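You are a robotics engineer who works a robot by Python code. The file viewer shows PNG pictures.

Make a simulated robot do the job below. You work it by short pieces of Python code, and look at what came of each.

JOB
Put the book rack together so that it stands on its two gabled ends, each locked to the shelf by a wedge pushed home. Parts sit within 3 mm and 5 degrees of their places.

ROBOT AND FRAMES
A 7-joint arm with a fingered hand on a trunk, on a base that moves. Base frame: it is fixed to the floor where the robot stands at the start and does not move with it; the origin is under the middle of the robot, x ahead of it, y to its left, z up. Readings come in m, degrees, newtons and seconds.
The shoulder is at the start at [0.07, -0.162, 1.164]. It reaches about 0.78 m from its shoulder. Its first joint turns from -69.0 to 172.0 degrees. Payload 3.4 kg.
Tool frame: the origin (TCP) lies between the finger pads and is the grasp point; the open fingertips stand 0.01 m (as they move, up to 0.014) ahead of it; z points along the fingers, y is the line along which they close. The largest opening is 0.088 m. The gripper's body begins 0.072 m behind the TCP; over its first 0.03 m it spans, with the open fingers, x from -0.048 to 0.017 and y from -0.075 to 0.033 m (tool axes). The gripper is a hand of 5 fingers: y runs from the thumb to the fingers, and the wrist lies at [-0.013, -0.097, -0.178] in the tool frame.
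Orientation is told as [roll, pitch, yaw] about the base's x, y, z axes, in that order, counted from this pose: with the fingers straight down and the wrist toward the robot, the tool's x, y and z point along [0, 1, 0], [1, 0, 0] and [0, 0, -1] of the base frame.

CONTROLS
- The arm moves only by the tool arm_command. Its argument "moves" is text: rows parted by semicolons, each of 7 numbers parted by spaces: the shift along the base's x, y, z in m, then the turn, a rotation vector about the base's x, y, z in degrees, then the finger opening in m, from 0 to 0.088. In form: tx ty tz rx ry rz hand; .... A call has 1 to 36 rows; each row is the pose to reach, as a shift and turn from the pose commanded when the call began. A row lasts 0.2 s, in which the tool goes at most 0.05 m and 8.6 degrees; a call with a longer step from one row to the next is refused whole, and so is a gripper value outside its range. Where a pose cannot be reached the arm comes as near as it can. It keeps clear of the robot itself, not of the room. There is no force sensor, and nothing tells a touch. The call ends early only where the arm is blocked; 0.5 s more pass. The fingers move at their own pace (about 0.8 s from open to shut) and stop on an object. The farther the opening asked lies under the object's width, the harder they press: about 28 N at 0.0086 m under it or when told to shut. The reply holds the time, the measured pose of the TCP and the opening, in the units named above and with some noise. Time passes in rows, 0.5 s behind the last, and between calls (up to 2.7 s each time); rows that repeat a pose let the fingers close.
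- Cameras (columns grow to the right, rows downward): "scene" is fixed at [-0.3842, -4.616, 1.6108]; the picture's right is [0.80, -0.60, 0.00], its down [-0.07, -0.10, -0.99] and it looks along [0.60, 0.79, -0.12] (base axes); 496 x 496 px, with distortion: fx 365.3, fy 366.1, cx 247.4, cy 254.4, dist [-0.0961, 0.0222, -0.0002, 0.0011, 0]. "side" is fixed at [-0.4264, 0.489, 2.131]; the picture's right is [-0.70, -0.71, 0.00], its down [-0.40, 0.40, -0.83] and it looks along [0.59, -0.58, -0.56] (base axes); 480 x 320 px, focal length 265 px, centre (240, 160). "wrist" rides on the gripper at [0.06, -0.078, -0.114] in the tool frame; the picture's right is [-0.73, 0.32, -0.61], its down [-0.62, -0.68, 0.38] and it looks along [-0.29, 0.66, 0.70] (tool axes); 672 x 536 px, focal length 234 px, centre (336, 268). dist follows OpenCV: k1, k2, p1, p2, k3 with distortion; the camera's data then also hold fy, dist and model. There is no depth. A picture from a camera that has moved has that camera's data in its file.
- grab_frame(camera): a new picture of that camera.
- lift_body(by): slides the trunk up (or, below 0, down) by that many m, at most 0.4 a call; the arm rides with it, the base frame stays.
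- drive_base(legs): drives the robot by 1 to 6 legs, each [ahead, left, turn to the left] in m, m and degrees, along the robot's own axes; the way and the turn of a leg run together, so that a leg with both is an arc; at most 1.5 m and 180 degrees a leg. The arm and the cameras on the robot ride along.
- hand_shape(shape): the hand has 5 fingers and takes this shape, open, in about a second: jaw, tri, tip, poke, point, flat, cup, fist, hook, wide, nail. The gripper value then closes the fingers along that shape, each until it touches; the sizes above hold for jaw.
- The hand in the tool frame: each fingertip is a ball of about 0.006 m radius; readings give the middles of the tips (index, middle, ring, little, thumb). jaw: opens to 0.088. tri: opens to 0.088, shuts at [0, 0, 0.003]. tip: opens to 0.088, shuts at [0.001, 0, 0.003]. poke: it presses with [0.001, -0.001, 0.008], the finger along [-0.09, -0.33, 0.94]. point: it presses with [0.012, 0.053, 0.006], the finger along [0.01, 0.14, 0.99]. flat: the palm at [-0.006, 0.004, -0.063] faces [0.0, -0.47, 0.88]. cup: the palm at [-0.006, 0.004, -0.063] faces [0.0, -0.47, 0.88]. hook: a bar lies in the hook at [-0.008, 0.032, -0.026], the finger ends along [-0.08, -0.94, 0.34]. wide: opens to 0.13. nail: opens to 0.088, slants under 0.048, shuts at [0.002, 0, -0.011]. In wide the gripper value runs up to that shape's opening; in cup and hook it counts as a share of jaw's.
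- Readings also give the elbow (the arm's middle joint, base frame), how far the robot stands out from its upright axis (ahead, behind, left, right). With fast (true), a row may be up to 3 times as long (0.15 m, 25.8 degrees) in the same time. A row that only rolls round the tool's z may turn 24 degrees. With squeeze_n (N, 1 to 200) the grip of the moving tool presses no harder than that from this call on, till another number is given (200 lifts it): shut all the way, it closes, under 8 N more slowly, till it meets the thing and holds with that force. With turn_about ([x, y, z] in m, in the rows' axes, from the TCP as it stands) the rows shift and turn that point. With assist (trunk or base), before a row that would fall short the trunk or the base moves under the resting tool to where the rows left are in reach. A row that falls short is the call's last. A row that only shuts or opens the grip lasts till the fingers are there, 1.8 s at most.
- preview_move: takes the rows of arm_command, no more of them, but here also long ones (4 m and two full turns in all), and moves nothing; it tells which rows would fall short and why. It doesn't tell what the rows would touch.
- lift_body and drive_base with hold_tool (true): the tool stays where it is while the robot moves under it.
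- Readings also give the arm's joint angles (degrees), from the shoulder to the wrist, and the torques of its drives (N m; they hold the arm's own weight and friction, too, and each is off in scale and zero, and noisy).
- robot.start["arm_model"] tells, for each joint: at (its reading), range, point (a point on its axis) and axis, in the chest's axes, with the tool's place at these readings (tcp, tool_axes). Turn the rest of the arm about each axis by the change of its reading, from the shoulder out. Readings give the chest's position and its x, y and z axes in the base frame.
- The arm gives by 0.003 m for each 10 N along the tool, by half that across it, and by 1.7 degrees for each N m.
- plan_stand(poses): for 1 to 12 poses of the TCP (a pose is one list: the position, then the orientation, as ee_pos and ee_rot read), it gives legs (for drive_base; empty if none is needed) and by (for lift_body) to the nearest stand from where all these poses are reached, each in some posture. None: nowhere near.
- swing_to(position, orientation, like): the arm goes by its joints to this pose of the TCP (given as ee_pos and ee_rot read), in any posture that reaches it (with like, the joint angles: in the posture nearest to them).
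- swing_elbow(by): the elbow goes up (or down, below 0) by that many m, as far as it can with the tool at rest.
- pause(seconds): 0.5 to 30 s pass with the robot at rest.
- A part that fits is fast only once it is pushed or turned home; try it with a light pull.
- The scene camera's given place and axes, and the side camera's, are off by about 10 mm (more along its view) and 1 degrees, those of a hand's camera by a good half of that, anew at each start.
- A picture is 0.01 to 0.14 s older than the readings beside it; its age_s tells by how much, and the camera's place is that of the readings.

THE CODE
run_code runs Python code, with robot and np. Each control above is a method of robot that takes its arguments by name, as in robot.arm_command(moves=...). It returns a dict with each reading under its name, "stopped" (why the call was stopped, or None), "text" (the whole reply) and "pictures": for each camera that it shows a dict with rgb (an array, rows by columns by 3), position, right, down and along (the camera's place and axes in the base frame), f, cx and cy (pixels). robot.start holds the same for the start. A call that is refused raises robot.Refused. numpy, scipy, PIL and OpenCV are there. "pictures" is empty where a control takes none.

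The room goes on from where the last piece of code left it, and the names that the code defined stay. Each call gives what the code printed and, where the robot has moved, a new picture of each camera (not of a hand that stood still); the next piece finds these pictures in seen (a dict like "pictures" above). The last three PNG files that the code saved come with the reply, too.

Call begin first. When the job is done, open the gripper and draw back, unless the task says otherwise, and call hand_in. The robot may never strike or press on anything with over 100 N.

Request:
begin()

```text
The code runs in /workdir/runs/start0.
time: 0.0
ee_pos: [0.4288, -0.3398, 1.0579]
ee_rot: [0.1, -0.1, 0.0]
width: 0.0877
shape: jaw
fingertips: [[0.0045, 0.0488, 0.0021], [-0.0086, 0.0494, 0.0028], [-0.0226, 0.0496, 0.0004], [-0.0355, 0.0485, -0.0166], [-0.0005, -0.0505, 0.001]]
joint angles: [30.9, 81.9, -9.7, 121.5, -105.3, 81.0, -147.1]
joint torques: [5.61, 8.75, 4.79, 0.0, -0.18, -0.42, 0.03]
elbow: [0.1157, -0.4683, 1.1389]
trunk travel left (down, up): [-0.65, 0.29]
robot x, y, heading: [-0.0004, 0.0018, -0.0]
stands out: [0.493, 0.261, 0.261, 0.538]
chest position: [-0.0003, -0.0027, 1.1636]
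chest axes: [[1.0, 0.0, -0.0002], [0.0, 1.0, 0.0023], [0.0002, -0.0023, 1.0]]
at 0 s; pictures: scene, wrist, side
```

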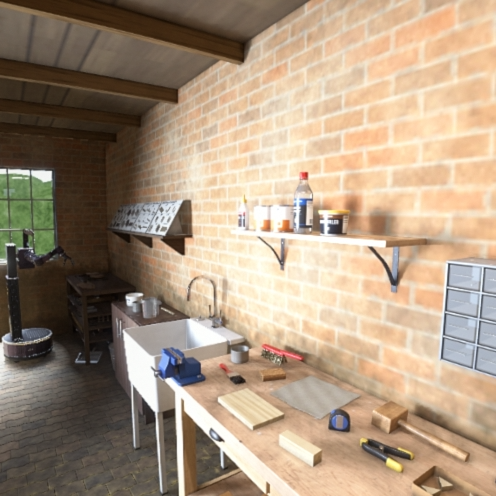

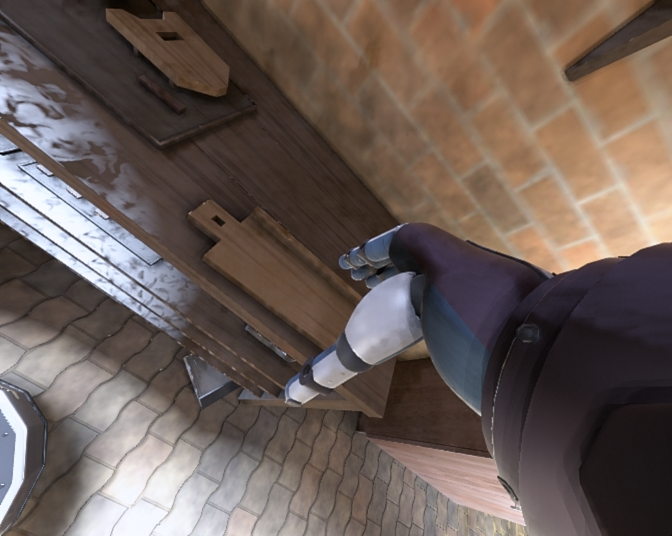

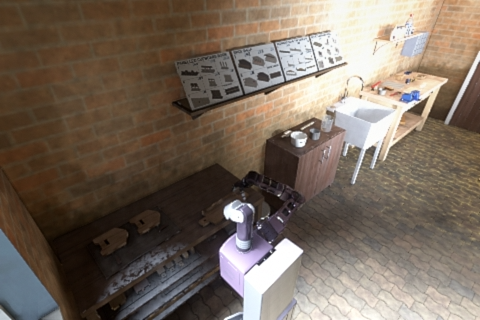

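```python
import numpy as np, cv2, json
from PIL import Image
print({k:(v if k not in('pictures','text') else '...') for k,v in robot.start.items()})
for c,p in robot.start['pictures'].items():
    print(c,{k:v for k,v in p.items() if k!='rgb'})
def save(name,img,scale=1,box=None,gamma=1.0):
    a=np.array(img)
    if box: a=a[box[1]:box[3],box[0]:box[2]]
    if gamma!=1: a=(255*(a/255.)**gamma).astype(np.uint8)
    if scale!=1: a=cv2.resize(a,None,fx=scale,fy=scale,interpolation=cv2.INTER_CUBIC)
    Image.fromarray(a).save(name)
P=robot.start['pictures']
save('a.png',P['side']['rgb'],5,(160,20,360,130),0.8)
save('b.png',P['side']['rgb'],5,(50,150,300,320),0.6)
save('c.png',P['wrist']['rgb'],2.5,(50,0,420,400),0.7)
```

```text
{'stopped': None, 'text': '...', 'time': 0.0, 'ee_pos': [0.4288, -0.3398, 1.0579], 'ee_rot': [0.1, -0.1, 0.0], 'width': 0.0877, 'shape': 'jaw', 'fingertips': [[0.0045, 0.0488, 0.0021], [-0.0086, 0.0494, 0.0028], [-0.0226, 0.0496, 0.0004], [-0.0355, 0.0485, -0.0166], [-0.0005, -0.0505, 0.001]], 'joint angles': [30.9, 81.9, -9.7, 121.5, -105.3, 81.0, -147.1], 'joint torques': [5.61, 8.75, 4.79, 0.0, -0.18, -0.42, 0.03], 'elbow': [0.1157, -0.4683, 1.1389], 'trunk travel left (down, up)': [-0.65, 0.29], 'robot x, y, heading': [-0.0004, 0.0018, -0.0], 'stands out': [0.493, 0.261, 0.261, 0.538], 'chest position': [-0.0003, -0.0027, 1.1636], 'chest axes': [[1.0, 0.0, -0.0002], [0.0, 1.0, 0.0023], [0.0002, -0.0023, 1.0]], 'pictures': '...', 'arm_model': {'at': [30.9, 81.9, -9.67, 121.48, -105.32, 80.97, -147.12], 'range': [[-66.0, 170.0], [-23.0, 147.0], [-147.0, 147.0], [2.0, 144.0], [-164.0, 164.0], [-81.0, 81.0], [-172.0, 172.0]], 'point': [[0.0698, -0.0924, 0.0002], [0.0698, -0.1589, 0.0004], [0.0765, -0.2507, -0.0106], [0.1187, -0.4642, -0.0259], [0.1975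, -0.443, 0.0078], [0.3318, -0.3475, 0.0738], [0.3649, -0.3476, 0.0299]], 'axis': [[0.0, -1.0, 0.0023], [-0.858, -0.0012, -0.5137], [0.0723, -0.9903, -0.1185], [-0.3573, -0.1367, 0.9239], [0.7564, 0.538, 0.3721], [-0.4341, 0.8384, -0.3297], [0.602, -0.0024, -0.7985]], 'slides': [False, False, False, False, False, False, False], 'tcp': [0.4287, -0.3354, -0.104], 'tool_axes': [[-0.0006, 1.0, -0.0035], [1.0, 0.0006, 0.0002], [0.0002, -0.0035, -1.0]]}}
scene {'position': array([-0.3842, -4.616 ,  1.6108]), 'right': array([ 0.7979, -0.6027,  0.    ]), 'down': array([-0.0721, -0.0954, -0.9928]), 'along': array([ 0.5984,  0.7922, -0.1196]), 'f': 365.3, 'cx': 247.4, 'cy': 254.4, 'fy': 366.1, 'dist': array([-0.0961,  0.0222, -0.0002,  0.0011,  0.    ]), 'model': 'radial', 'age_s': 0.061}
wrist {'position': array([ 0.3523, -0.2811,  1.1722]), 'right': array([ 0.3242, -0.7275,  0.6047]), 'down': array([-0.6813, -0.623 , -0.3844]), 'along': array([ 0.6564, -0.2873, -0.6976]), 'f': 234.5, 'cx': 336.0, 'cy': 268.0, 'age_s': 0.055}
side {'position': array([-0.4264,  0.489 ,  2.131 ]), 'right': array([-0.7028, -0.7114,  0.    ]), 'down': array([-0.4006,  0.3957, -0.8264]), 'along': array([ 0.5879, -0.5808, -0.5631]), 'f': 264.9, 'cx': 240.0, 'cy': 160.0, 'age_s': 0.079}
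at 0 s; pictures: a.png, b.png, c.png
```

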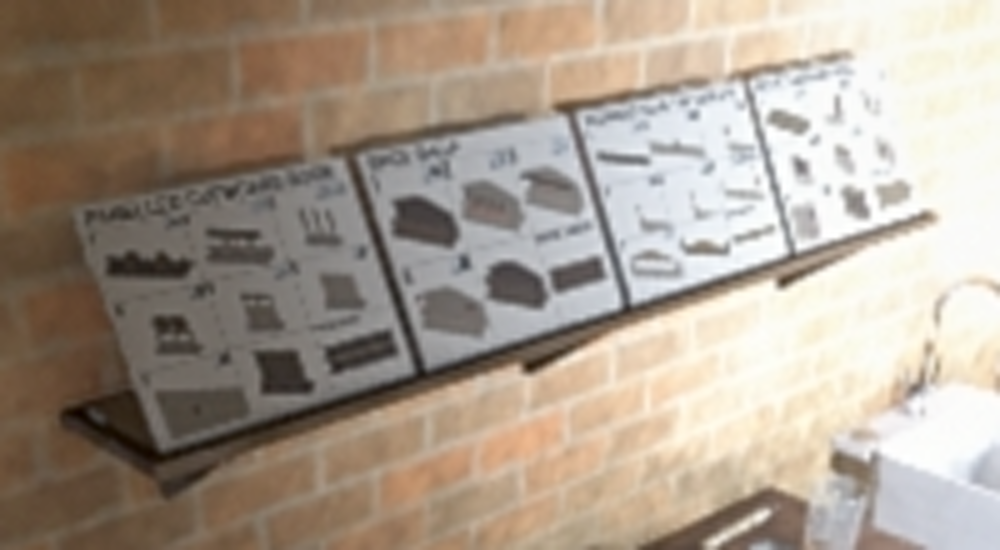

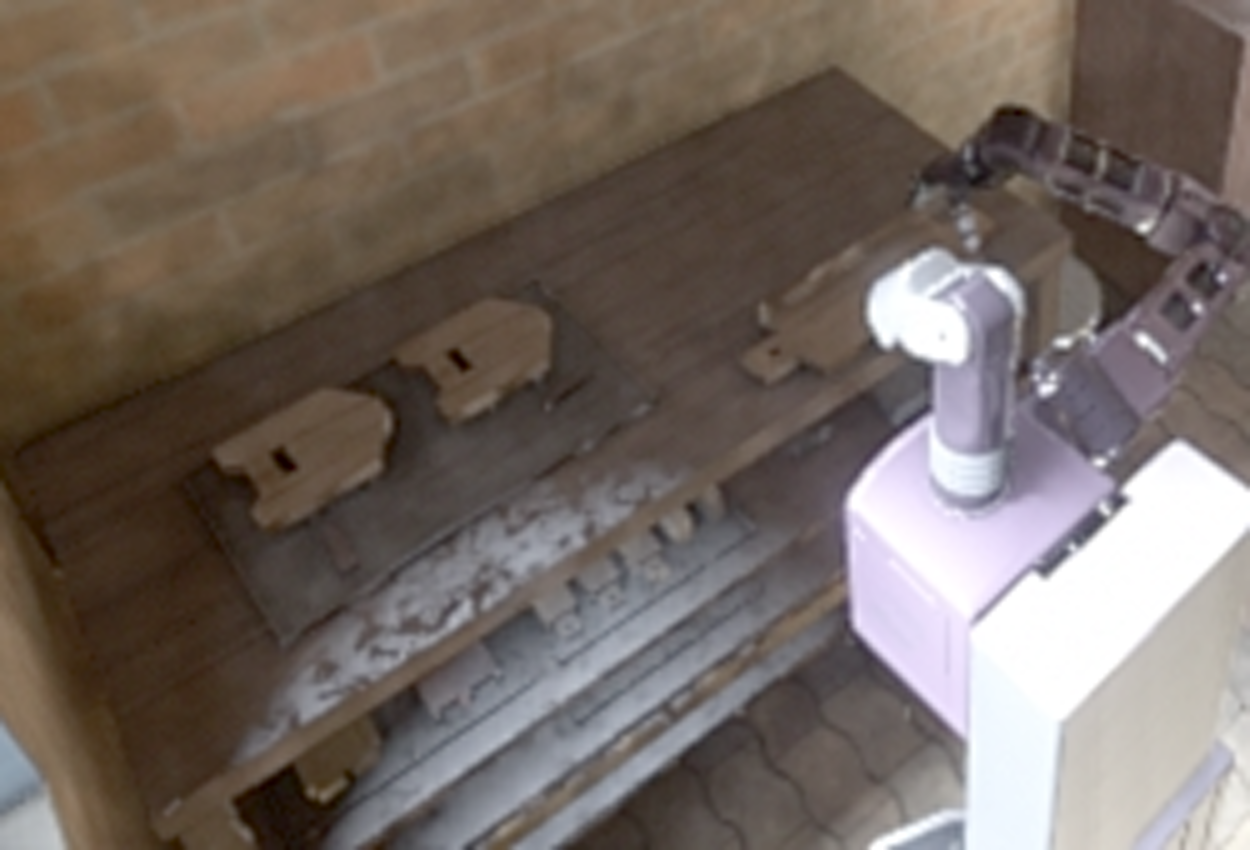

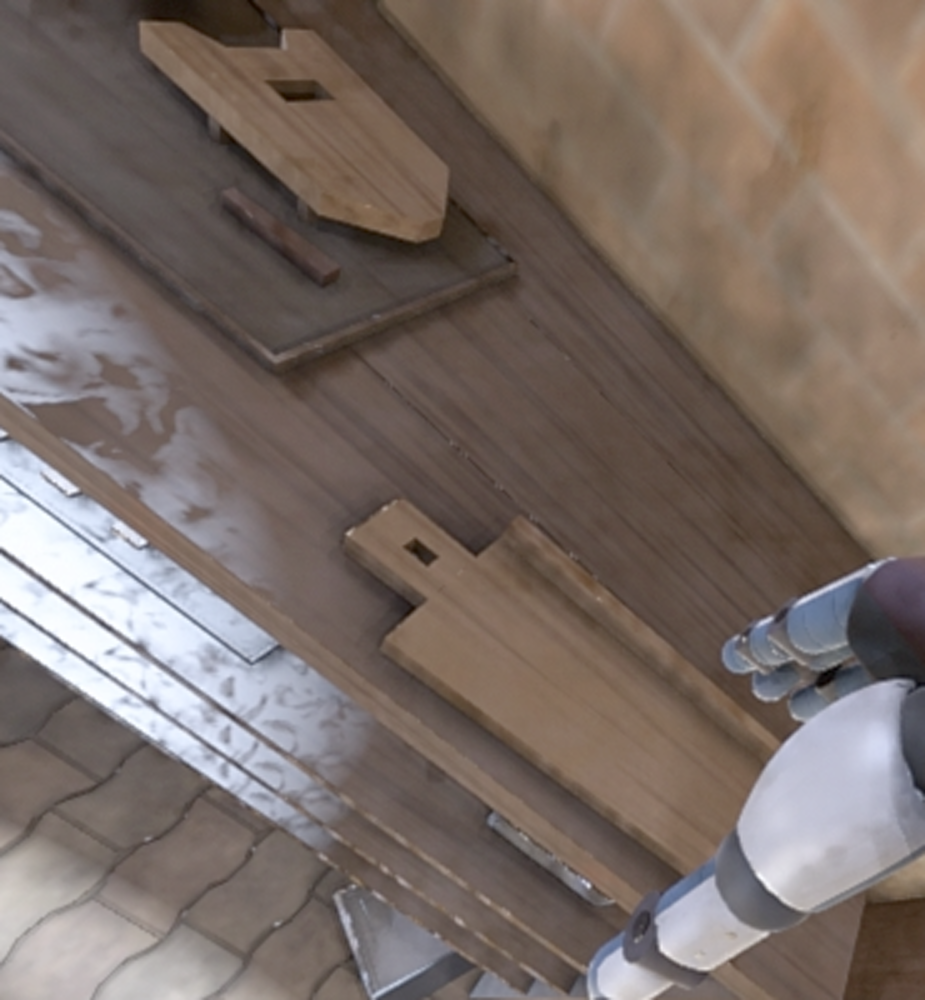

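```python
from scipy.spatial.transform import Rotation as Rot
from scipy.optimize import least_squares
R0=np.array([[0,1,0],[1,0,0],[0,0,-1]],float).T
def rpy2R(r): return Rot.from_euler('xyz',r,degrees=True).as_matrix()@R0
def R2rpy(R): return Rot.from_matrix(R@R0.T).as_euler('xyz',degrees=True)
def ray(p,u,v):
    if 'dist' in p and p['dist'] is not None:
        K=np.array([[p['f'],0,p['cx']],[0,p.get('fy',p['f']),p['cy']],[0,0,1]])
        x,y=cv2.undistortPoints(np.array([[[u,v]]],float),K,np.array(p['dist']))[0,0]
    else: x,y=(u-p['cx'])/p['f'],(v-p['cy'])/p['f']
    d=np.array(p['along'])+x*np.array(p['right'])+y*np.array(p['down'])
    return np.array(p['position']),d/np.linalg.norm(d)
def proj(p,X):
    d=np.atleast_2d(X)-p['position']
    z=d@p['along']
    return np.stack([p['cx']+p['f']*(d@p['right'])/z,p['cy']+p['f']*(d@p['down'])/z],-1)
def onz(p,u,v,z):
    o,d=ray(p,u,v); return o+d*(z-o[2])/d[2]
def tri(obs):
    A=np.zeros((3,3));b=np.zeros(3)
    for p,u,v in obs:
        o,d=ray(p,u,v);M=np.eye(3)-np.outer(d,d);A+=M;b+=M@o
    X=np.linalg.solve(A,b)
    return X,[np.round(proj(p,X)[0]-[u,v],1) for p,u,v in obs]
np.set_printoptions(precision=4,suppress=True,linewidth=160)
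w=P['wrist'];s=P['side']
W=lambda u,v:(w,50+u/2.5,v/2.5); S=lambda u,v:(s,50+u/5,150+v/5)
for n,a,b in [('tray near right',W(277,362),S(650,408)),('tray far right',W(515,263),S(535,285)),('mortise',W(298,90),S(458,358)),('tenon hole',W(420,550),S(775,355)),('gable tip',W(430,230),S(548,325))]:
    print(n,tri([a,b]))
for n,uv in [('sheet TL',(160+358/5,20+152/5)),('sheet BR',(160+622/5,20+305/5)),('sheetc',(160+490/5,20+240/5))]:
    o,d=ray(s,*uv)
    for x in (0.75,0.85,0.95): print(n,o+d*(x-o[0])/d[0])
for uv in [(0,450),(835,68),(1070,235),(160,815),(190,480),(285,645),(285,460),(340,550)]:
    print(uv,onz(*S(*uv),0.8))
```

```text
tray near right (array([ 0.6645, -0.0449,  0.7885]), [array([-0.1,  0.2]), array([-0. , -0.1])])
tray far right (array([ 0.9545, -0.0498,  0.7982]), [array([ 0.8, -0.5]), array([0.1, 0.3])])
mortise (array([0.8622, 0.1063, 0.8338]), [array([ 2.9, -2.1]), array([0.3, 1. ])])
tenon hole (array([ 0.5984, -0.2012,  0.8163]), [array([ 0.6, -0.9]), array([0.2, 0.2])])
gable tip (array([ 0.8543, -0.0153,  0.8218]), [array([-0.3,  0.2]), array([-0. , -0.1])])
sheet TL [ 0.75   -0.6056  1.7957]
sheet TL [ 0.85   -0.6986  1.7672]
sheet TL [ 0.95   -0.7917  1.7386]
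sheet BR [ 0.75   -1.1433  1.4992]
sheet BR [ 0.85   -1.282   1.4455]
sheet BR [ 0.95   -1.4208  1.3918]
sheetc [ 0.75   -0.8386  1.6529]
sheetc [ 0.85   -0.9514  1.6122]
sheetc [ 0.95   -1.0643  1.5716]
(0, 450) [1.1639 0.5692 0.8   ]
(835, 68) [ 1.0648 -0.7014  0.8   ]
(1070, 235) [ 0.4922 -0.6683  0.8   ]
(160, 815) [0.566  0.5812 0.8   ]
(190, 480) [0.9522 0.4183 0.8   ]
(285, 645) [0.6574 0.4237 0.8   ]
(285, 460) [0.9011 0.3246 0.8   ]
(340, 550) [0.7301 0.3311 0.8   ]
at 0 s; pictures: none, as the robot has not moved
```

```python
import time, pickle
st={'r':robot.start}
def upd(r):
    if 'ee_pos' in r: st['r']=r
    return r
def pose():
    r=st['r']; return np.array(r['ee_pos']),rpy2R(r['ee_rot'])
def brief(r=None):
    r=r or st['r']
    print('t',r.get('time'),'pos',r['ee_pos'],'rot',r['ee_rot'],'w',r['width'],'stopped',r['stopped'],'\n  q',r['joint angles'],'tau',r['joint torques'],'elbow',r['elbow'],'base',r['robot x, y, heading'])
def rows_to(p0,Ra,way,step=0.03,ang=6):
    # way: list of (p,R,hand[,n]); rows relative to p0,Ra
    rows=[];p,R=p0,Ra
    for wpt in way:
        p1,R1,h=wpt[:3];p1=np.array(p1,float)
        rv=Rot.from_matrix(R1@R.T).as_rotvec()
        n=max(1,int(np.ceil(max(np.linalg.norm(p1-p)/step,np.degrees(np.linalg.norm(rv))/ang))))
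        if len(wpt)>3: n=max(n,wpt[3])
        for i in range(1,n+1):
            t=i/n;pp=p+(p1-p)*t;RR=Rot.from_rotvec(rv*t).as_matrix()@R
            rows.append(np.r_[pp-p0,np.degrees(Rot.from_matrix(RR@Ra.T).as_rotvec()),h])
        p,R=p1,R1
    return rows
fmt=lambda rows:'; '.join(' '.join('%.5f'%x for x in r) for r in rows)
def prev(p,R,h=0.088):
    p0,Ra=pose()
    rv=np.degrees(Rot.from_matrix(R@Ra.T).as_rotvec())
    r=robot.preview_move(moves=fmt([np.r_[np.array(p)-p0,rv,h]]))
    print(r['text']); return r
r=upd(robot.lift_body(by=0.25)); brief()
r=upd(robot.drive_base(legs=[[0,-0.55,0]])); brief()
prev([0.58,-0.98,1.47],rpy2R([0,-45,0]))
```

```text
t 3.6 pos [0.429, -0.3405, 1.3085] rot [0.1, -0.1, 0.0] w 0.0877 stopped None 
  q [30.9, 81.7, -9.6, 121.5, -105.4, 81.1, -147.1] tau [5.54, 8.97, 5.19, 0.17, -0.11, -0.43, 0.04] elbow [0.1198, -0.4643, 1.3834] base [-0.0004, 0.0018, -0.0]
t 7.5 pos [0.43, -0.8931, 1.3083] rot [0.1, -0.1, 0.1] w 0.0877 stopped None 
  q [31.2, 81.5, -9.7, 121.5, -105.4, 81.4, -147.0] tau [5.37, 8.81, 5.1, -0.28, -0.15, -0.47, 0.01] elbow [0.1223, -1.0223, 1.3878] base [0.0011, -0.5534, -0.1]
every row is in reach
fingertips at the last pose, as now bent (base frame): [[0.616, -0.975, 1.504], [0.617, -0.989, 1.504], [0.615, -1.003, 1.506], [0.602, -1.016, 1.516], [0.545, -0.98, 1.434]]
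at 8 s; pictures: scene, wrist, side
```

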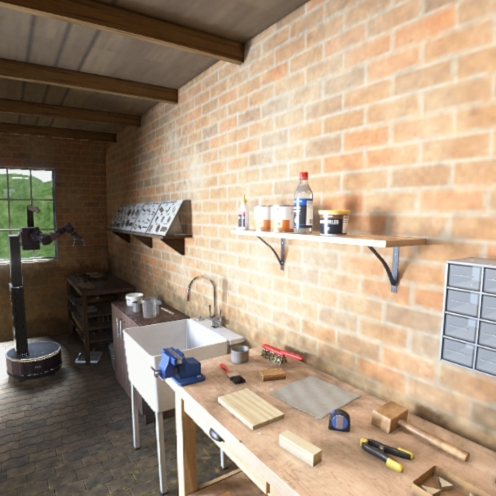

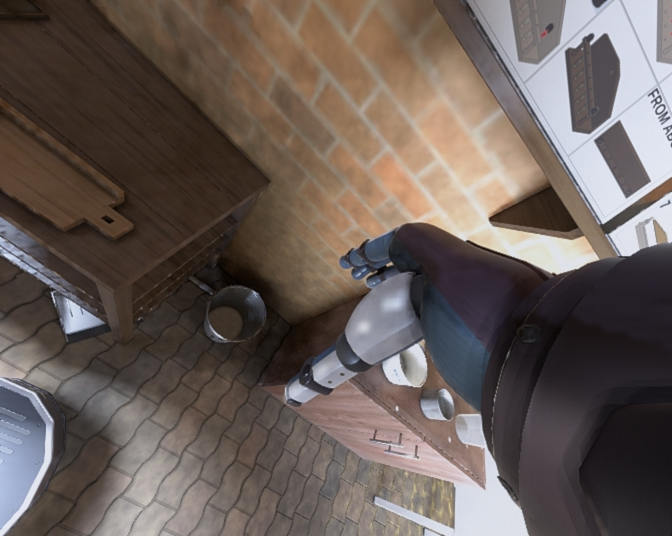

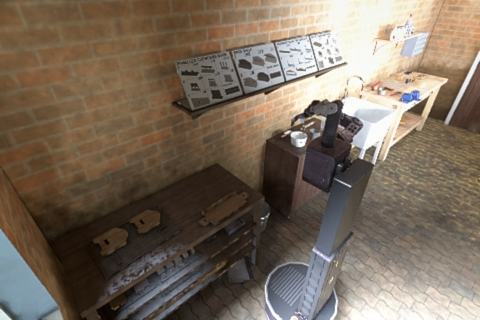

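```python
cmd={'p':None,'R':None,'h':0.088}
def resync():
    cmd['p'],cmd['R']=pose()
def go(way,step=0.03,ang=6,quiet=False,**kw):
    if cmd['p'] is None: resync()
    rows=rows_to(cmd['p'],cmd['R'],way,step,ang)
    p0,Ra=cmd['p'].copy(),cmd['R'].copy()
    r=None
    while rows:
        ch,rows=rows[:36],rows[36:]
        # re-express relative to current commanded
        rel=[]
        for x in ch:
            pp=p0+x[:3];RR=Rot.from_rotvec(np.radians(x[3:6])).as_matrix()@Ra
            rel.append(np.r_[pp-cmd['p'],np.degrees(Rot.from_matrix(RR@cmd['R'].T).as_rotvec()),x[6]])
        r=upd(robot.arm_command(moves=fmt(rel),**kw))
        cmd['p'],cmd['R'],cmd['h']=pp,RR,x[6]
        pm,Rm=pose()
        e=pm-pp;ea=np.degrees(Rot.from_matrix(Rm@RR.T).as_rotvec())
        if r['stopped']:
            print('STOPPED',r['stopped']);print(r['text']);resync();break
    if not quiet: print('pos',r['ee_pos'],'rot',r['ee_rot'],'w',r['width'],'err mm',np.round(e*1000,1),'deg',np.round(ea,1),'q',r['joint angles'],'tau',r['joint torques'])
    return r
frames=[]
def snap(cam='wrist',tag=''):
    r=robot.grab_frame(camera=cam);upd(r)
    p=dict(r['pictures'][cam]);p['tag']=tag
    if 'ee_pos' in r: p['ee']=np.array(r['ee_pos']);p['rot']=np.array(r['ee_rot']);p['q']=r['joint angles'];p['base']=r['robot x, y, heading'];p['w']=r['width']
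    frames.append(p);return p
resync()
r=go([([0.58,-0.98,1.47],rpy2R([0,-45,0]),0.088)])
print(r['text'])
p=snap(); print(p.keys())
```

```text
pos [0.5801, -0.9791, 1.4705] rot [0.2, -44.6, -0.2] w 0.0875 err mm [0.1 0.9 0.5] deg [ 0.1  0.4 -0.1] q [52.5, 67.9, -12.7, 94.1, -119.0, 51.2, -168.8] tau [7.89, 7.09, 4.48, 1.85, -0.06, -0.68, 0.04]
time: 10.3
ee_pos: [0.5801, -0.9791, 1.4705]
ee_rot: [0.2, -44.6, -0.2]
width: 0.0875
shape: jaw
fingertips: [[0.0045, 0.0488, 0.0021], [-0.0086, 0.0494, 0.0028], [-0.0226, 0.0496, 0.0004], [-0.0355, 0.0485, -0.0166], [-0.0005, -0.0505, 0.001]]
joint angles: [52.5, 67.9, -12.7, 94.1, -119.0, 51.2, -168.8]
joint torques: [7.89, 7.09, 4.48, 1.85, -0.06, -0.68, 0.04]
elbow: [0.1832, -1.0, 1.3628]
joints allow a turn about the tool's z of: [50.0, 0.0]
trunk travel left (down, up): [-0.9, 0.04]
robot x, y, heading: [0.0011, -0.5534, -0.1]
stands out: [0.625, 0.261, 0.261, 0.517]
chest position: [0.0005, -0.5571, 1.4147]
chest axes: [[1.0, 0.0, -0.0005], [0.0, 1.0, 0.0024], [0.0005, -0.0024, 1.0]]
dict_keys(['position', 'right', 'down', 'along', 'f', 'cx', 'cy', 'age_s', 'rgb', 'tag'])
at 10 s; pictures: scene, wrist, side
```

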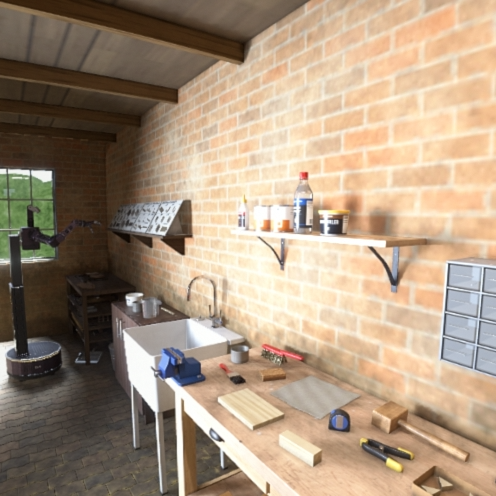

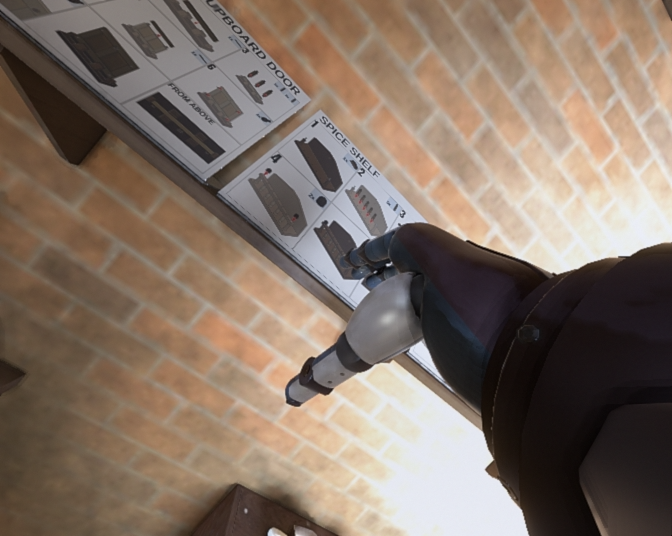

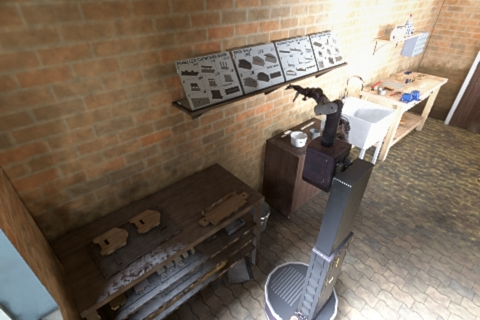

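```python
r=upd(robot.drive_base(legs=[[0,-0.72,0]])); brief(); resync()
p=snap()
def rectify(p,O,ex,ey,w,h,res,name=None,gamma=1.0,interp=cv2.INTER_CUBIC):
    # image with pixel (i,j) -> O+ex*i*res+ey*j*res
    ii,jj=np.meshgrid(np.arange(int(w/res)),np.arange(int(h/res)))
    X=np.array(O)+ii[...,None]*res*np.array(ex)+jj[...,None]*res*np.array(ey)
    uv=proj(p,X.reshape(-1,3)).reshape(ii.shape+(2,)).astype(np.float32)
    a=cv2.remap(p['rgb'],uv[...,0],uv[...,1],interp)
    if gamma!=1: a=(255*(a/255.)**gamma).astype(np.uint8)
    if name: Image.fromarray(a).save(name)
    return a
a=rectify(p,[1.02,-1.15,1.8],[0,-1,0],[-0.35,0,-0.937],1.1,0.45,0.001,'a.png')
```

```text
t 15.4 pos [0.5803, -1.7004, 1.4709] rot [-0.1, -44.9, -0.2] w 0.0875 stopped None 
  q [52.1, 67.9, -12.5, 94.2, -119.2, 50.6, -168.9] tau [8.41, 6.73, 4.42, 1.98, -0.16, -0.64, 0.09] elbow [0.1815, -1.722, 1.3621] base [-0.0009, -1.2737, -0.1]
at 15 s; pictures: scene, wrist, side, a.png
```

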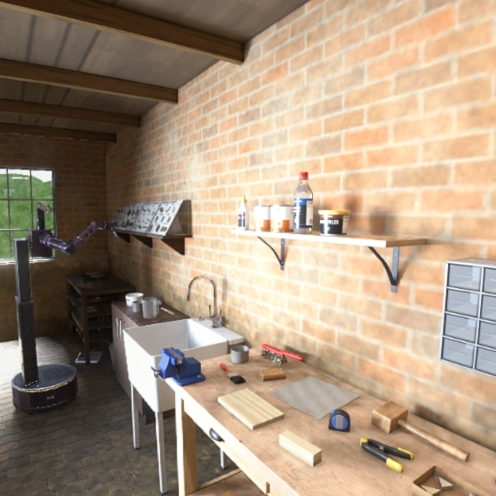

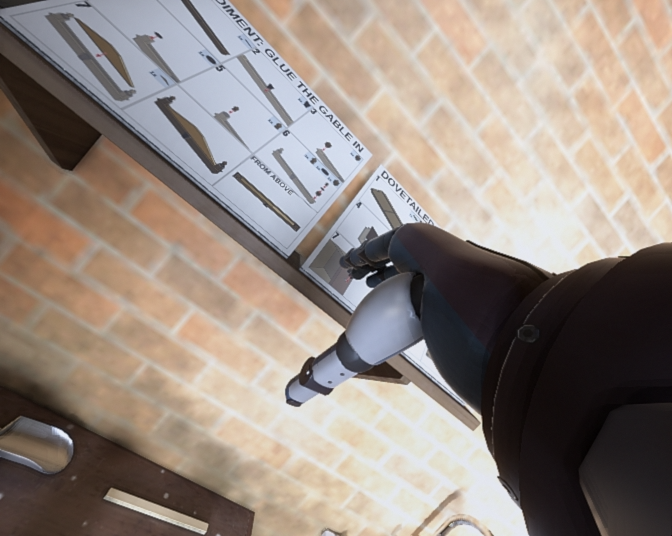

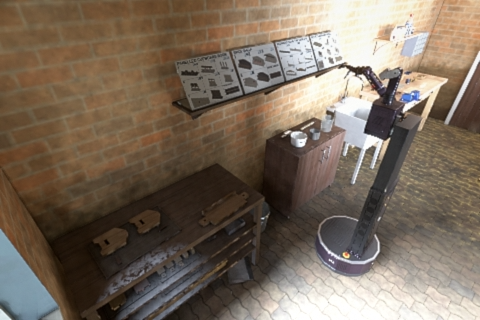

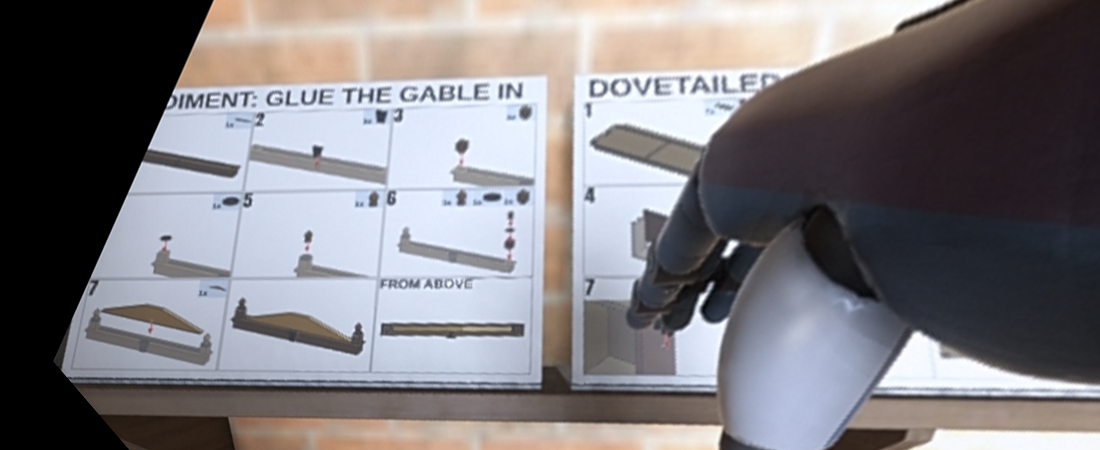

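```python
def snap(cam='wrist',tag=''):
    r=robot.grab_frame(camera=cam)
    p=dict(r['pictures'][cam]);p['tag']=tag
    r=st['r']
    p['ee']=np.array(r['ee_pos']);p['rot']=np.array(r['ee_rot']);p['q']=r['joint angles'];p['base']=r['robot x, y, heading'];p['w']=r['width']
    p['cp']=cmd['p'].copy();p['cR']=cmd['R'].copy();p['i']=len(frames)
    frames.append(p);return p
go([([0.45,-1.6,1.32],rpy2R([0,0,0]),0.088)])
r=upd(robot.drive_base(legs=[[0,1.27,0]])); brief(); resync()
r=upd(robot.lift_body(by=-0.2)); brief(); resync()
p=snap()
```

```text
pos [0.4485, -1.5988, 1.3197] rot [0.0, 0.0, 0.1] w 0.0875 err mm [-1.5  1.2 -0.3] deg [-0.  -0.   0.1] q [53.6, 79.0, -33.2, 119.8, -107.5, 81.5, -144.3] tau [6.56, 6.01, 5.28, -0.11, -0.14, -0.4, 0.0]
t 24.0 pos [0.4526, -0.3294, 1.3196] rot [0.1, 0.0, 0.0] w 0.0875 stopped None 
  q [53.6, 78.8, -33.2, 119.5, -107.5, 81.4, -144.6] tau [7.07, 5.39, 5.04, 0.42, -0.28, -0.37, 0.08] elbow [0.1452, -0.4629, 1.4022] base [0.0053, 0.0002, 0.0]
t 27.2 pos [0.4515, -0.3254, 1.1215] rot [0.0, -0.1, 0.0] w 0.0875 stopped None 
  q [53.3, 78.6, -32.7, 119.4, -107.6, 81.7, -144.6] tau [6.2, 6.22, 4.74, 0.11, -0.28, -0.46, 0.04] elbow [0.1468, -0.462, 1.2002] base [0.0053, 0.0002, 0.0]
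at 27 s; pictures: scene, wrist, side
```

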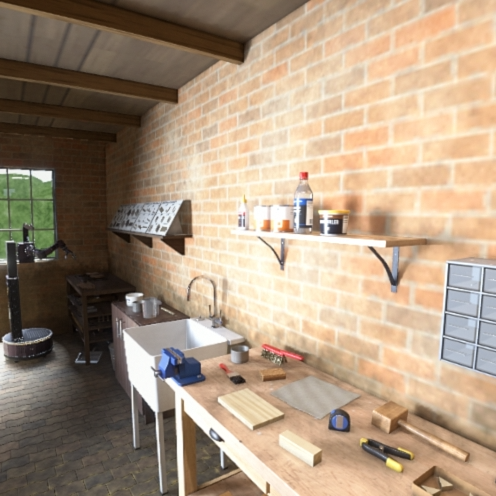

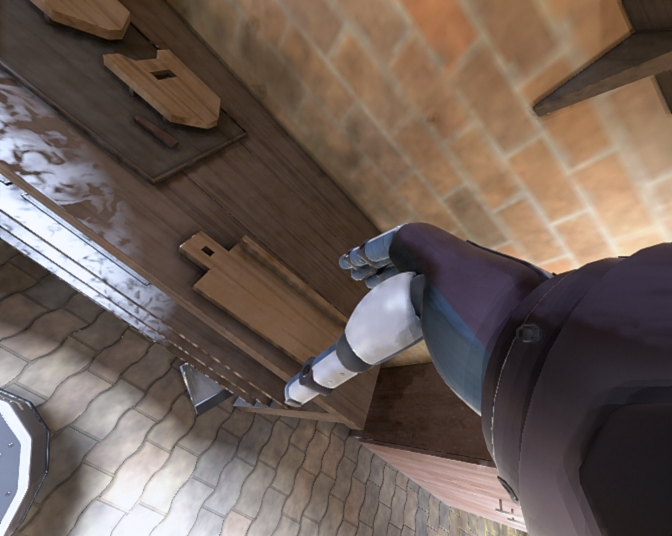

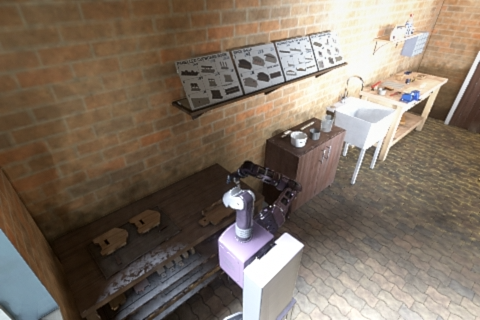

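```python
r=upd(robot.drive_base(legs=[[0.13,0,0]])); brief(); resync()
Rd=rpy2R([0,0,0])
ids=[]
for pp in [(0.60,-0.55,0.98),(0.60,-0.40,0.96),(0.60,-0.25,0.96)]:
    go([(pp,Rd,0.088)]);p=snap();ids.append(p['i'])
print(ids)
for n,i in zip('abc',ids): save(n+'.png',frames[i]['rgb'],2,None,0.7)
```

```text
t 28.9 pos [0.5805, -0.3266, 1.1174] rot [0.0, 0.1, 0.0] w 0.0875 stopped None 
  q [53.1, 78.8, -32.8, 119.5, -107.7, 81.4, -144.6] tau [7.04, 5.65, 5.0, 0.05, -0.2, -0.36, 0.03] elbow [0.2721, -0.4647, 1.2017] base [0.1323, -0.0026, -0.3]
pos [0.5911, -0.464, 1.0354] rot [0.2, -0.1, 0.0] w 0.0875 err mm [-8.9 86.  55.4] deg [ 0.2 -0.1  0. ] q [38.0, 88.7, -39.4, 95.1, -95.6, 51.9, -172.6] tau [5.34, 9.67, 5.46, 0.54, -0.01, -0.56, 0.07]
pos [0.5904, -0.3136, 1.0161] rot [-0.1, -0.1, -0.1] w 0.0875 err mm [-9.6 86.4 56.1] deg [-0.1 -0.1 -0.1] q [39.5, 77.2, -39.9, 120.2, -122.3, 66.5, -138.1] tau [6.31, 7.81, 5.19, 1.33, -0.28, -0.45, 0.08]
pos [0.5916, -0.1631, 1.0144] rot [-0.1, -0.1, -0.2] w 0.0875 err mm [-8.4 86.9 54.4] deg [-0.1 -0.1 -0.2] q [74.5, 58.0, -79.8, 130.0, -133.4, 81.1, -107.2] tau [8.6, 1.91, 5.12, 1.17, -0.33, -0.14, 0.03]
[3, 4, 5]
at 34 s; pictures: scene, wrist, side, a.png, b.png, c.png
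```

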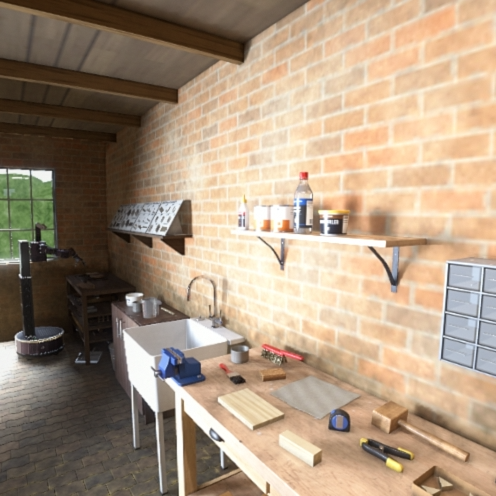

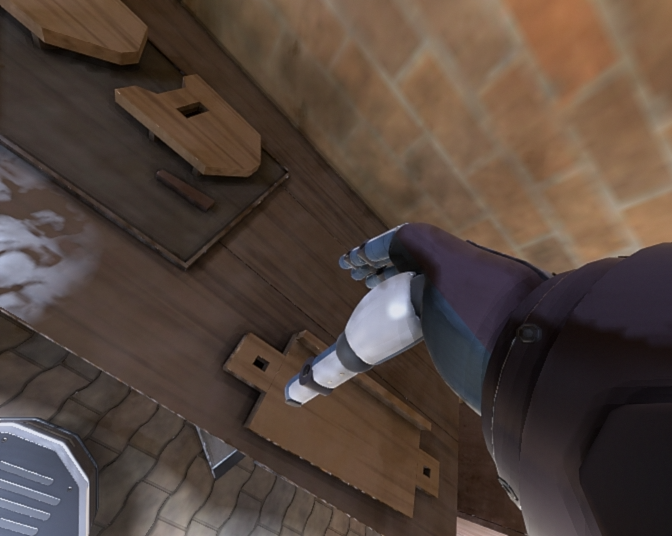

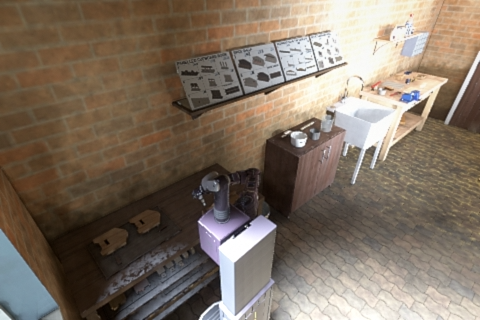

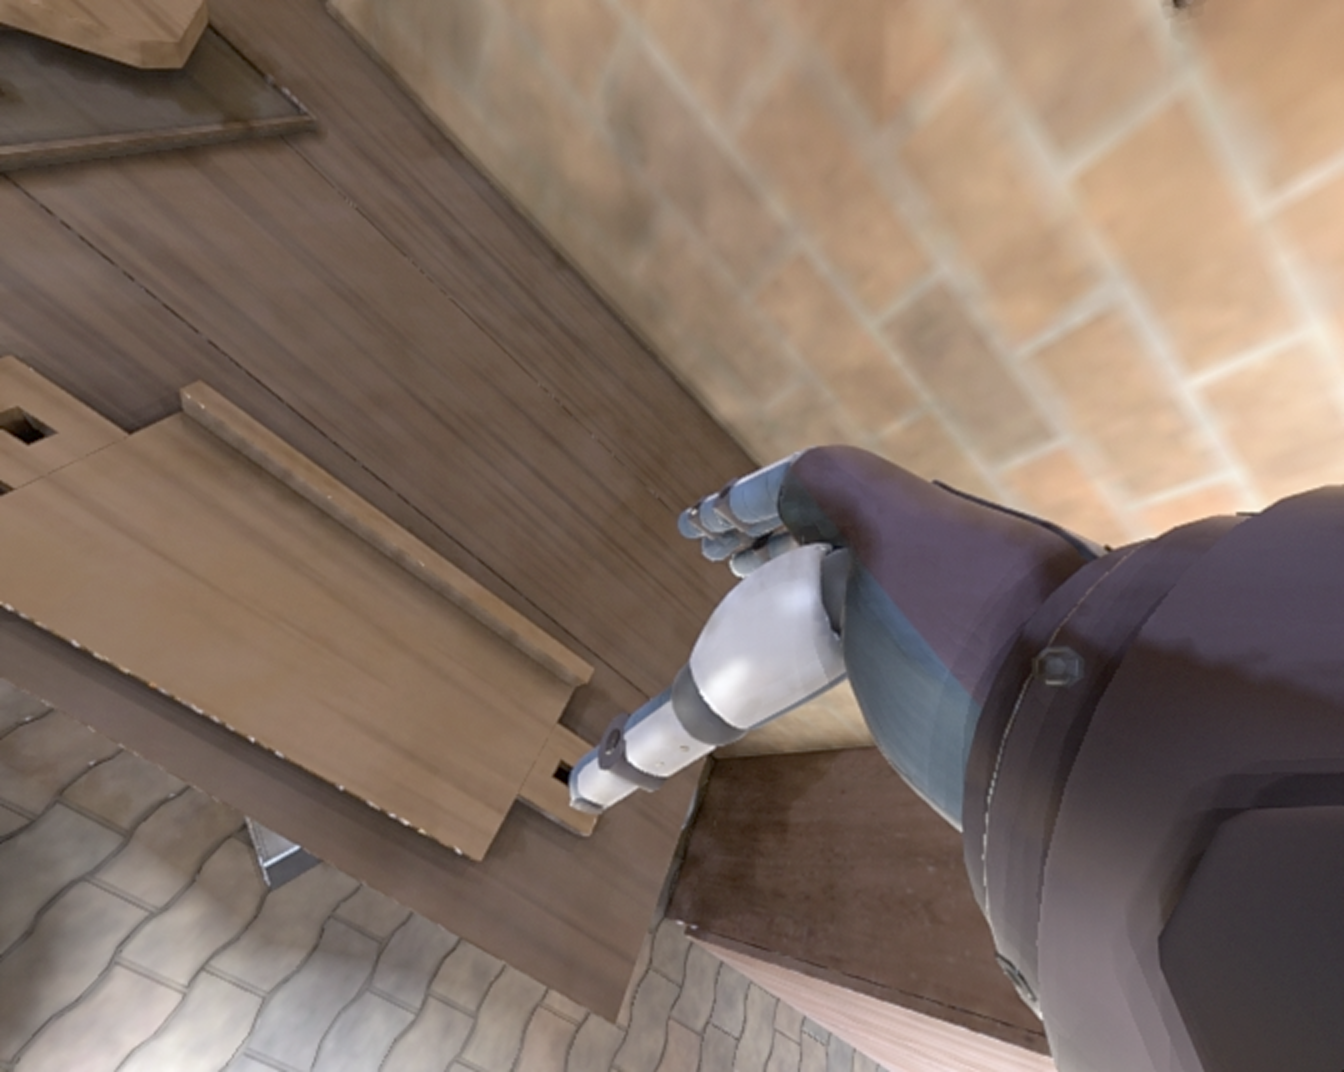

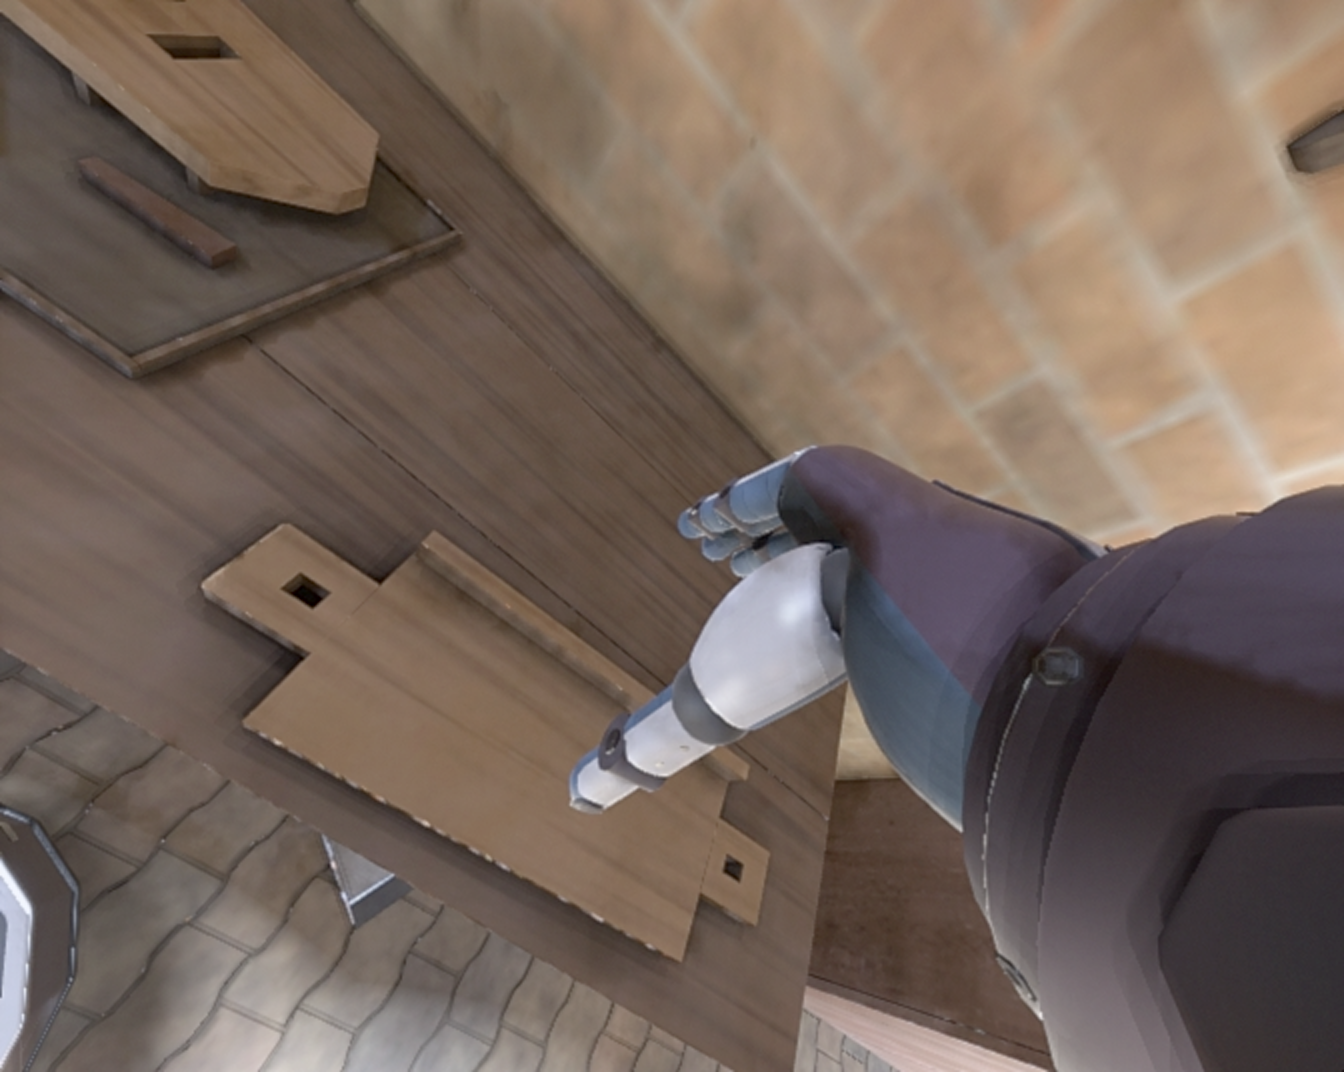

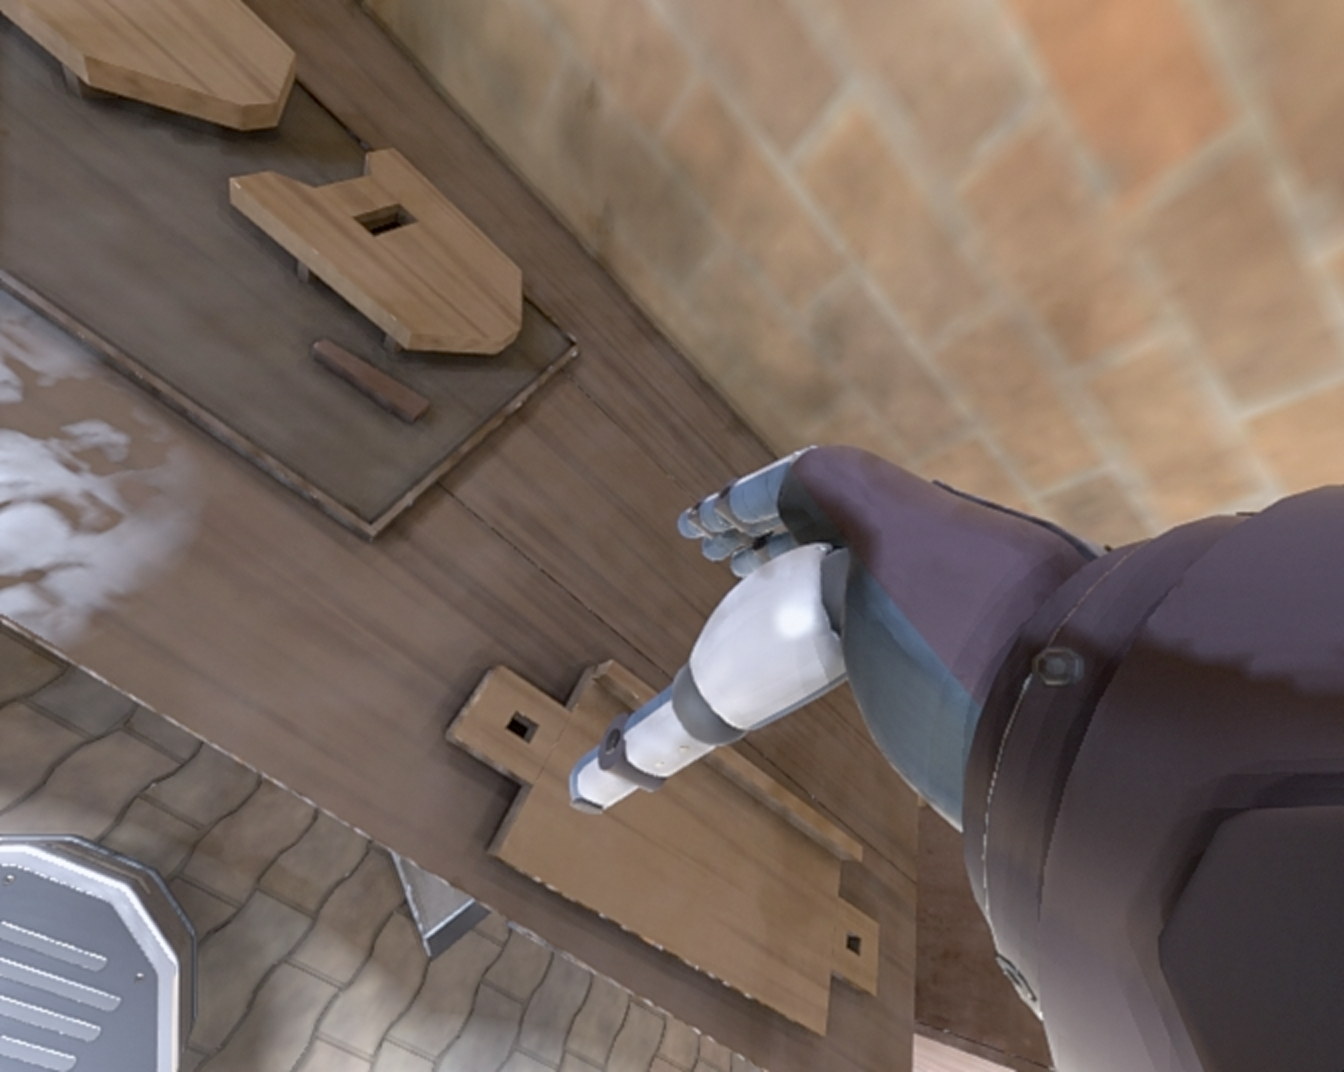

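```python
def go(way,step=0.03,ang=6,quiet=False,tol=0.006,**kw):
    if cmd['p'] is None: resync()
    rows=rows_to(cmd['p'],cmd['R'],way,step,ang)
    p0,Ra=cmd['p'].copy(),cmd['R'].copy()
    r=None
    while rows:
        ch,rows=rows[:36],rows[36:]
        rel=[]
        for x in ch:
            pp=p0+x[:3];RR=Rot.from_rotvec(np.radians(x[3:6])).as_matrix()@Ra
            rel.append(np.r_[pp-cmd['p'],np.degrees(Rot.from_matrix(RR@cmd['R'].T).as_rotvec()),x[6]])
        r=upd(robot.arm_command(moves=fmt(rel),**kw))
        cmd['p'],cmd['R'],cmd['h']=pp,RR,x[6]
        pm,Rm=pose()
        e=pm-pp;ea=np.degrees(Rot.from_matrix(Rm@RR.T).as_rotvec())
        extra=[k for k in r if k not in robot.start and k not in ("joints allow a turn about the tool's z of",)]
        lines=[l for l in r['text'].split('\n') if l.split(':')[0] not in robot.start and not l.startswith('joints allow')]
        r['bad']=False
        if r['stopped'] or lines or np.linalg.norm(e)>tol*3:
            print('!! stopped',r['stopped'],lines,{k:r[k] for k in extra}); r['bad']=True
            if r['stopped'] or np.linalg.norm(e)>tol*3 or any('short' in l for l in lines): resync();break
    if not quiet or r['bad']: print('pos',r['ee_pos'],'rot',r['ee_rot'],'w',r['width'],'err mm',np.round(e*1000,1),'deg',np.round(ea,1),'q',r['joint angles'],'tau',r['joint torques'])
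    return r
resync()
print(st['r']['text'])
AM=robot.start['arm_model']
Q0=np.array(AM['at']);QR=np.array(AM['range']);JP=np.array(AM['point']);JA=np.array(AM['axis']);JA/=np.linalg.norm(JA,axis=1)[:,None]
def fk(q):
    R=np.eye(3);t=np.zeros(3);pts=[];axs=[]
    for i in range(7):
        pts.append(R@JP[i]+t);axs.append(R@JA[i])
        Ri=Rot.from_rotvec(JA[i]*np.radians(q[i]-Q0[i])).as_matrix()
        t=t+R@(JP[i]-Ri@JP[i]);R=R@Ri
    return R@np.array(AM['tcp'])+t,R@np.array(AM['tool_axes']).T,np.array(pts),np.array(axs)
r=st['r'];p_,R_,pts,_=fk(r['joint angles'])
C=np.array(r['chest axes']).T
print(C@p_+r['chest position'],R2rpy(C@R_),r['ee_pos'],r['ee_rot']);print(pts@C.T+r['chest position'])
F=lambda i,u,v:(frames[i],u/2,v/2)
for n,o in [('front left corner',[F(4,244,721),F(5,488,849)]),('front right',[F(3,481,860),F(4,681,960),F(5,825,1034)]),('rail top left back',[F(3,198,380),F(4,435,531),F(5,612,660)]),
 ('tray corner',[F(4,133,360),F(5,370,527)]),('tray far',[F(3,313,119),F(4,458,232),F(5,576,346)]),('seam/tray',[F(3,5,173),F(4,246,337),F(5,439,484)]),('hole',[F(3,22,426),F(4,306,590),F(5,522,726)]),('mortise',[F(4,193,46),F(5,385,218)])]:
    print(n,tri(o))
```

```text
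time: 33.9
ee_pos: [0.5916, -0.1631, 1.0144]
ee_rot: [-0.1, -0.1, -0.2]
width: 0.0875
shape: jaw
fingertips: [[0.0045, 0.0488, 0.0021], [-0.0086, 0.0494, 0.0028], [-0.0226, 0.0496, 0.0004], [-0.0355, 0.0485, -0.0166], [-0.0005, -0.0505, 0.001]]
joint angles: [74.5, 58.0, -79.8, 130.0, -133.4, 81.1, -107.2]
joint torques: [8.6, 1.91, 5.12, 1.17, -0.33, -0.14, 0.03]
elbow: [0.3825, -0.4122, 1.188]
joints allow a turn about the tool's z of: [110.0, -40.0]
trunk travel left (down, up): [-0.714, 0.226]
robot x, y, heading: [0.1323, -0.0026, -0.3]
stands out: [0.525, 0.261, 0.261, 0.475]
chest position: [0.1312, -0.0033, 1.2304]
chest axes: [[1.0, -0.0038, -0.0006], [0.0038, 1.0, 0.0018], [0.0006, -0.0018, 1.0]]
[ 0.5907 -0.1611  1.0165] [-0.1222 -0.0123 -0.0956] [0.5916, -0.1631, 1.0144] [-0.1, -0.1, -0.2]
[[ 0.2006 -0.096   1.2304]
 [ 0.2004 -0.1625  1.2305]
 [ 0.2474 -0.2413  1.2173]
 [ 0.3814 -0.4104  1.1852]
 [ 0.4356 -0.3406  1.1854]
 [ 0.4938 -0.1732  1.1943]
 [ 0.5269 -0.1733  1.1504]]
front left corner (array([ 0.5363, -0.2232,  0.7933]), [array([-0.4,  0.4]), array([ 0.2, -0.3])])
front right (array([ 0.5284, -0.5231,  0.8094]), [array([-0.7,  0.6]), array([0.6, 0.6]), array([-0.3, -1.1])])
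rail top left back (array([ 0.6641, -0.2287,  0.8296]), [array([-0.3,  0.3]), array([-0. ,  0.2]), array([ 0.2, -0.4])])
tray corner (array([ 0.6579, -0.0466,  0.7963]), [array([-0.4,  0.3]), array([ 0.3, -0.3])])
tray far (array([ 0.9534, -0.0492,  0.7941]), [array([-0.5, -0.1]), array([0.4, 0.7]), array([ 0.1, -0.5])])
seam/tray (array([ 0.7198, -0.0551,  0.7886]), [array([-1.2,  0.5]), array([ 0.7, -0. ]), array([ 0.2, -0.5])])
hole (array([ 0.6008, -0.2   ,  0.8066]), [array([-1.2,  0.1]), array([0.6, 0.5]), array([ 0. , -0.6])])
mortise (array([0.8554, 0.1076, 0.8299]), [array([ 0.3, -0.5]), array([-0.3,  0.4])])
at 34 s; pictures: none, as the robot has not moved
```

```python
go([((0.62,-0.2,1.02),Rd,0.088)])
r=upd(robot.drive_base(legs=[[0.05,0.25,0.3]])); brief(); resync()
ids=[]
for pp,ro in [((0.74,-0.04,0.97),[0,0,0]),((0.80,0.08,0.97),[0,0,15]),((0.78,0.24,0.97),[0,0,30])]:
    r=go([(pp,rpy2R(ro),0.088)]);p=snap();ids.append(p['i'])
print(ids)
for n,i in zip('abc',ids): save(n+'.png',frames[i]['rgb'],2,None,0.7)
```

```text
pos [0.6181, -0.1998, 1.0211] rot [-0.1, 0.0, -0.1] w 0.0875 err mm [-1.9  0.2  1.1] deg [-0.1  0.  -0.1] q [81.1, 62.1, -84.5, 122.7, -128.1, 72.9, -114.6] tau [8.91, 1.6, 5.14, 0.61, -0.43, -0.26, 0.03]
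t 37.3 pos [0.6706, 0.0462, 1.0205] rot [0.2, 0.0, 0.1] w 0.0875 stopped None 
  q [81.0, 62.3, -84.5, 122.7, -128.1, 72.7, -114.7] tau [9.53, 0.18, 5.29, 1.02, -0.45, -0.2, 0.06] elbow [0.4185, -0.1748, 1.2025] base [0.1814, 0.2443, 0.0]
pos [0.7403, -0.0382, 0.9696] rot [0.1, 0.1, 0.2] w 0.0875 err mm [ 0.3  1.8 -0.4] deg [0.1 0.1 0.2] q [76.0, 62.2, -85.8, 97.2, -122.9, 53.8, -135.1] tau [9.79, 2.4, 5.56, 0.93, -0.3, -0.35, 0.08]
pos [0.8019, 0.0821, 0.9692] rot [-0.3, 0.2, 15.2] w 0.0875 err mm [ 1.9  2.1 -0.8] deg [-0.3  0.1  0.2] q [78.0, 42.1, -85.7, 83.0, -117.9, 52.9, -147.0] tau [12.69, 1.19, 5.48, 0.93, -0.23, -0.47, 0.09]
pos [0.7806, 0.2416, 0.9691] rot [0.0, 0.1, 30.0] w 0.0875 err mm [ 0.6  1.6 -0.9] deg [-0.1  0.1  0. ] q [78.5, 24.9, -87.0, 82.1, -119.8, 54.6, -146.0] tau [13.68, 0.33, 5.43, 0.6, -0.08, -0.5, 0.01]
[6, 7, 8]
at 42 s; pictures: scene, wrist, side, a.png, b.png, c.png
```

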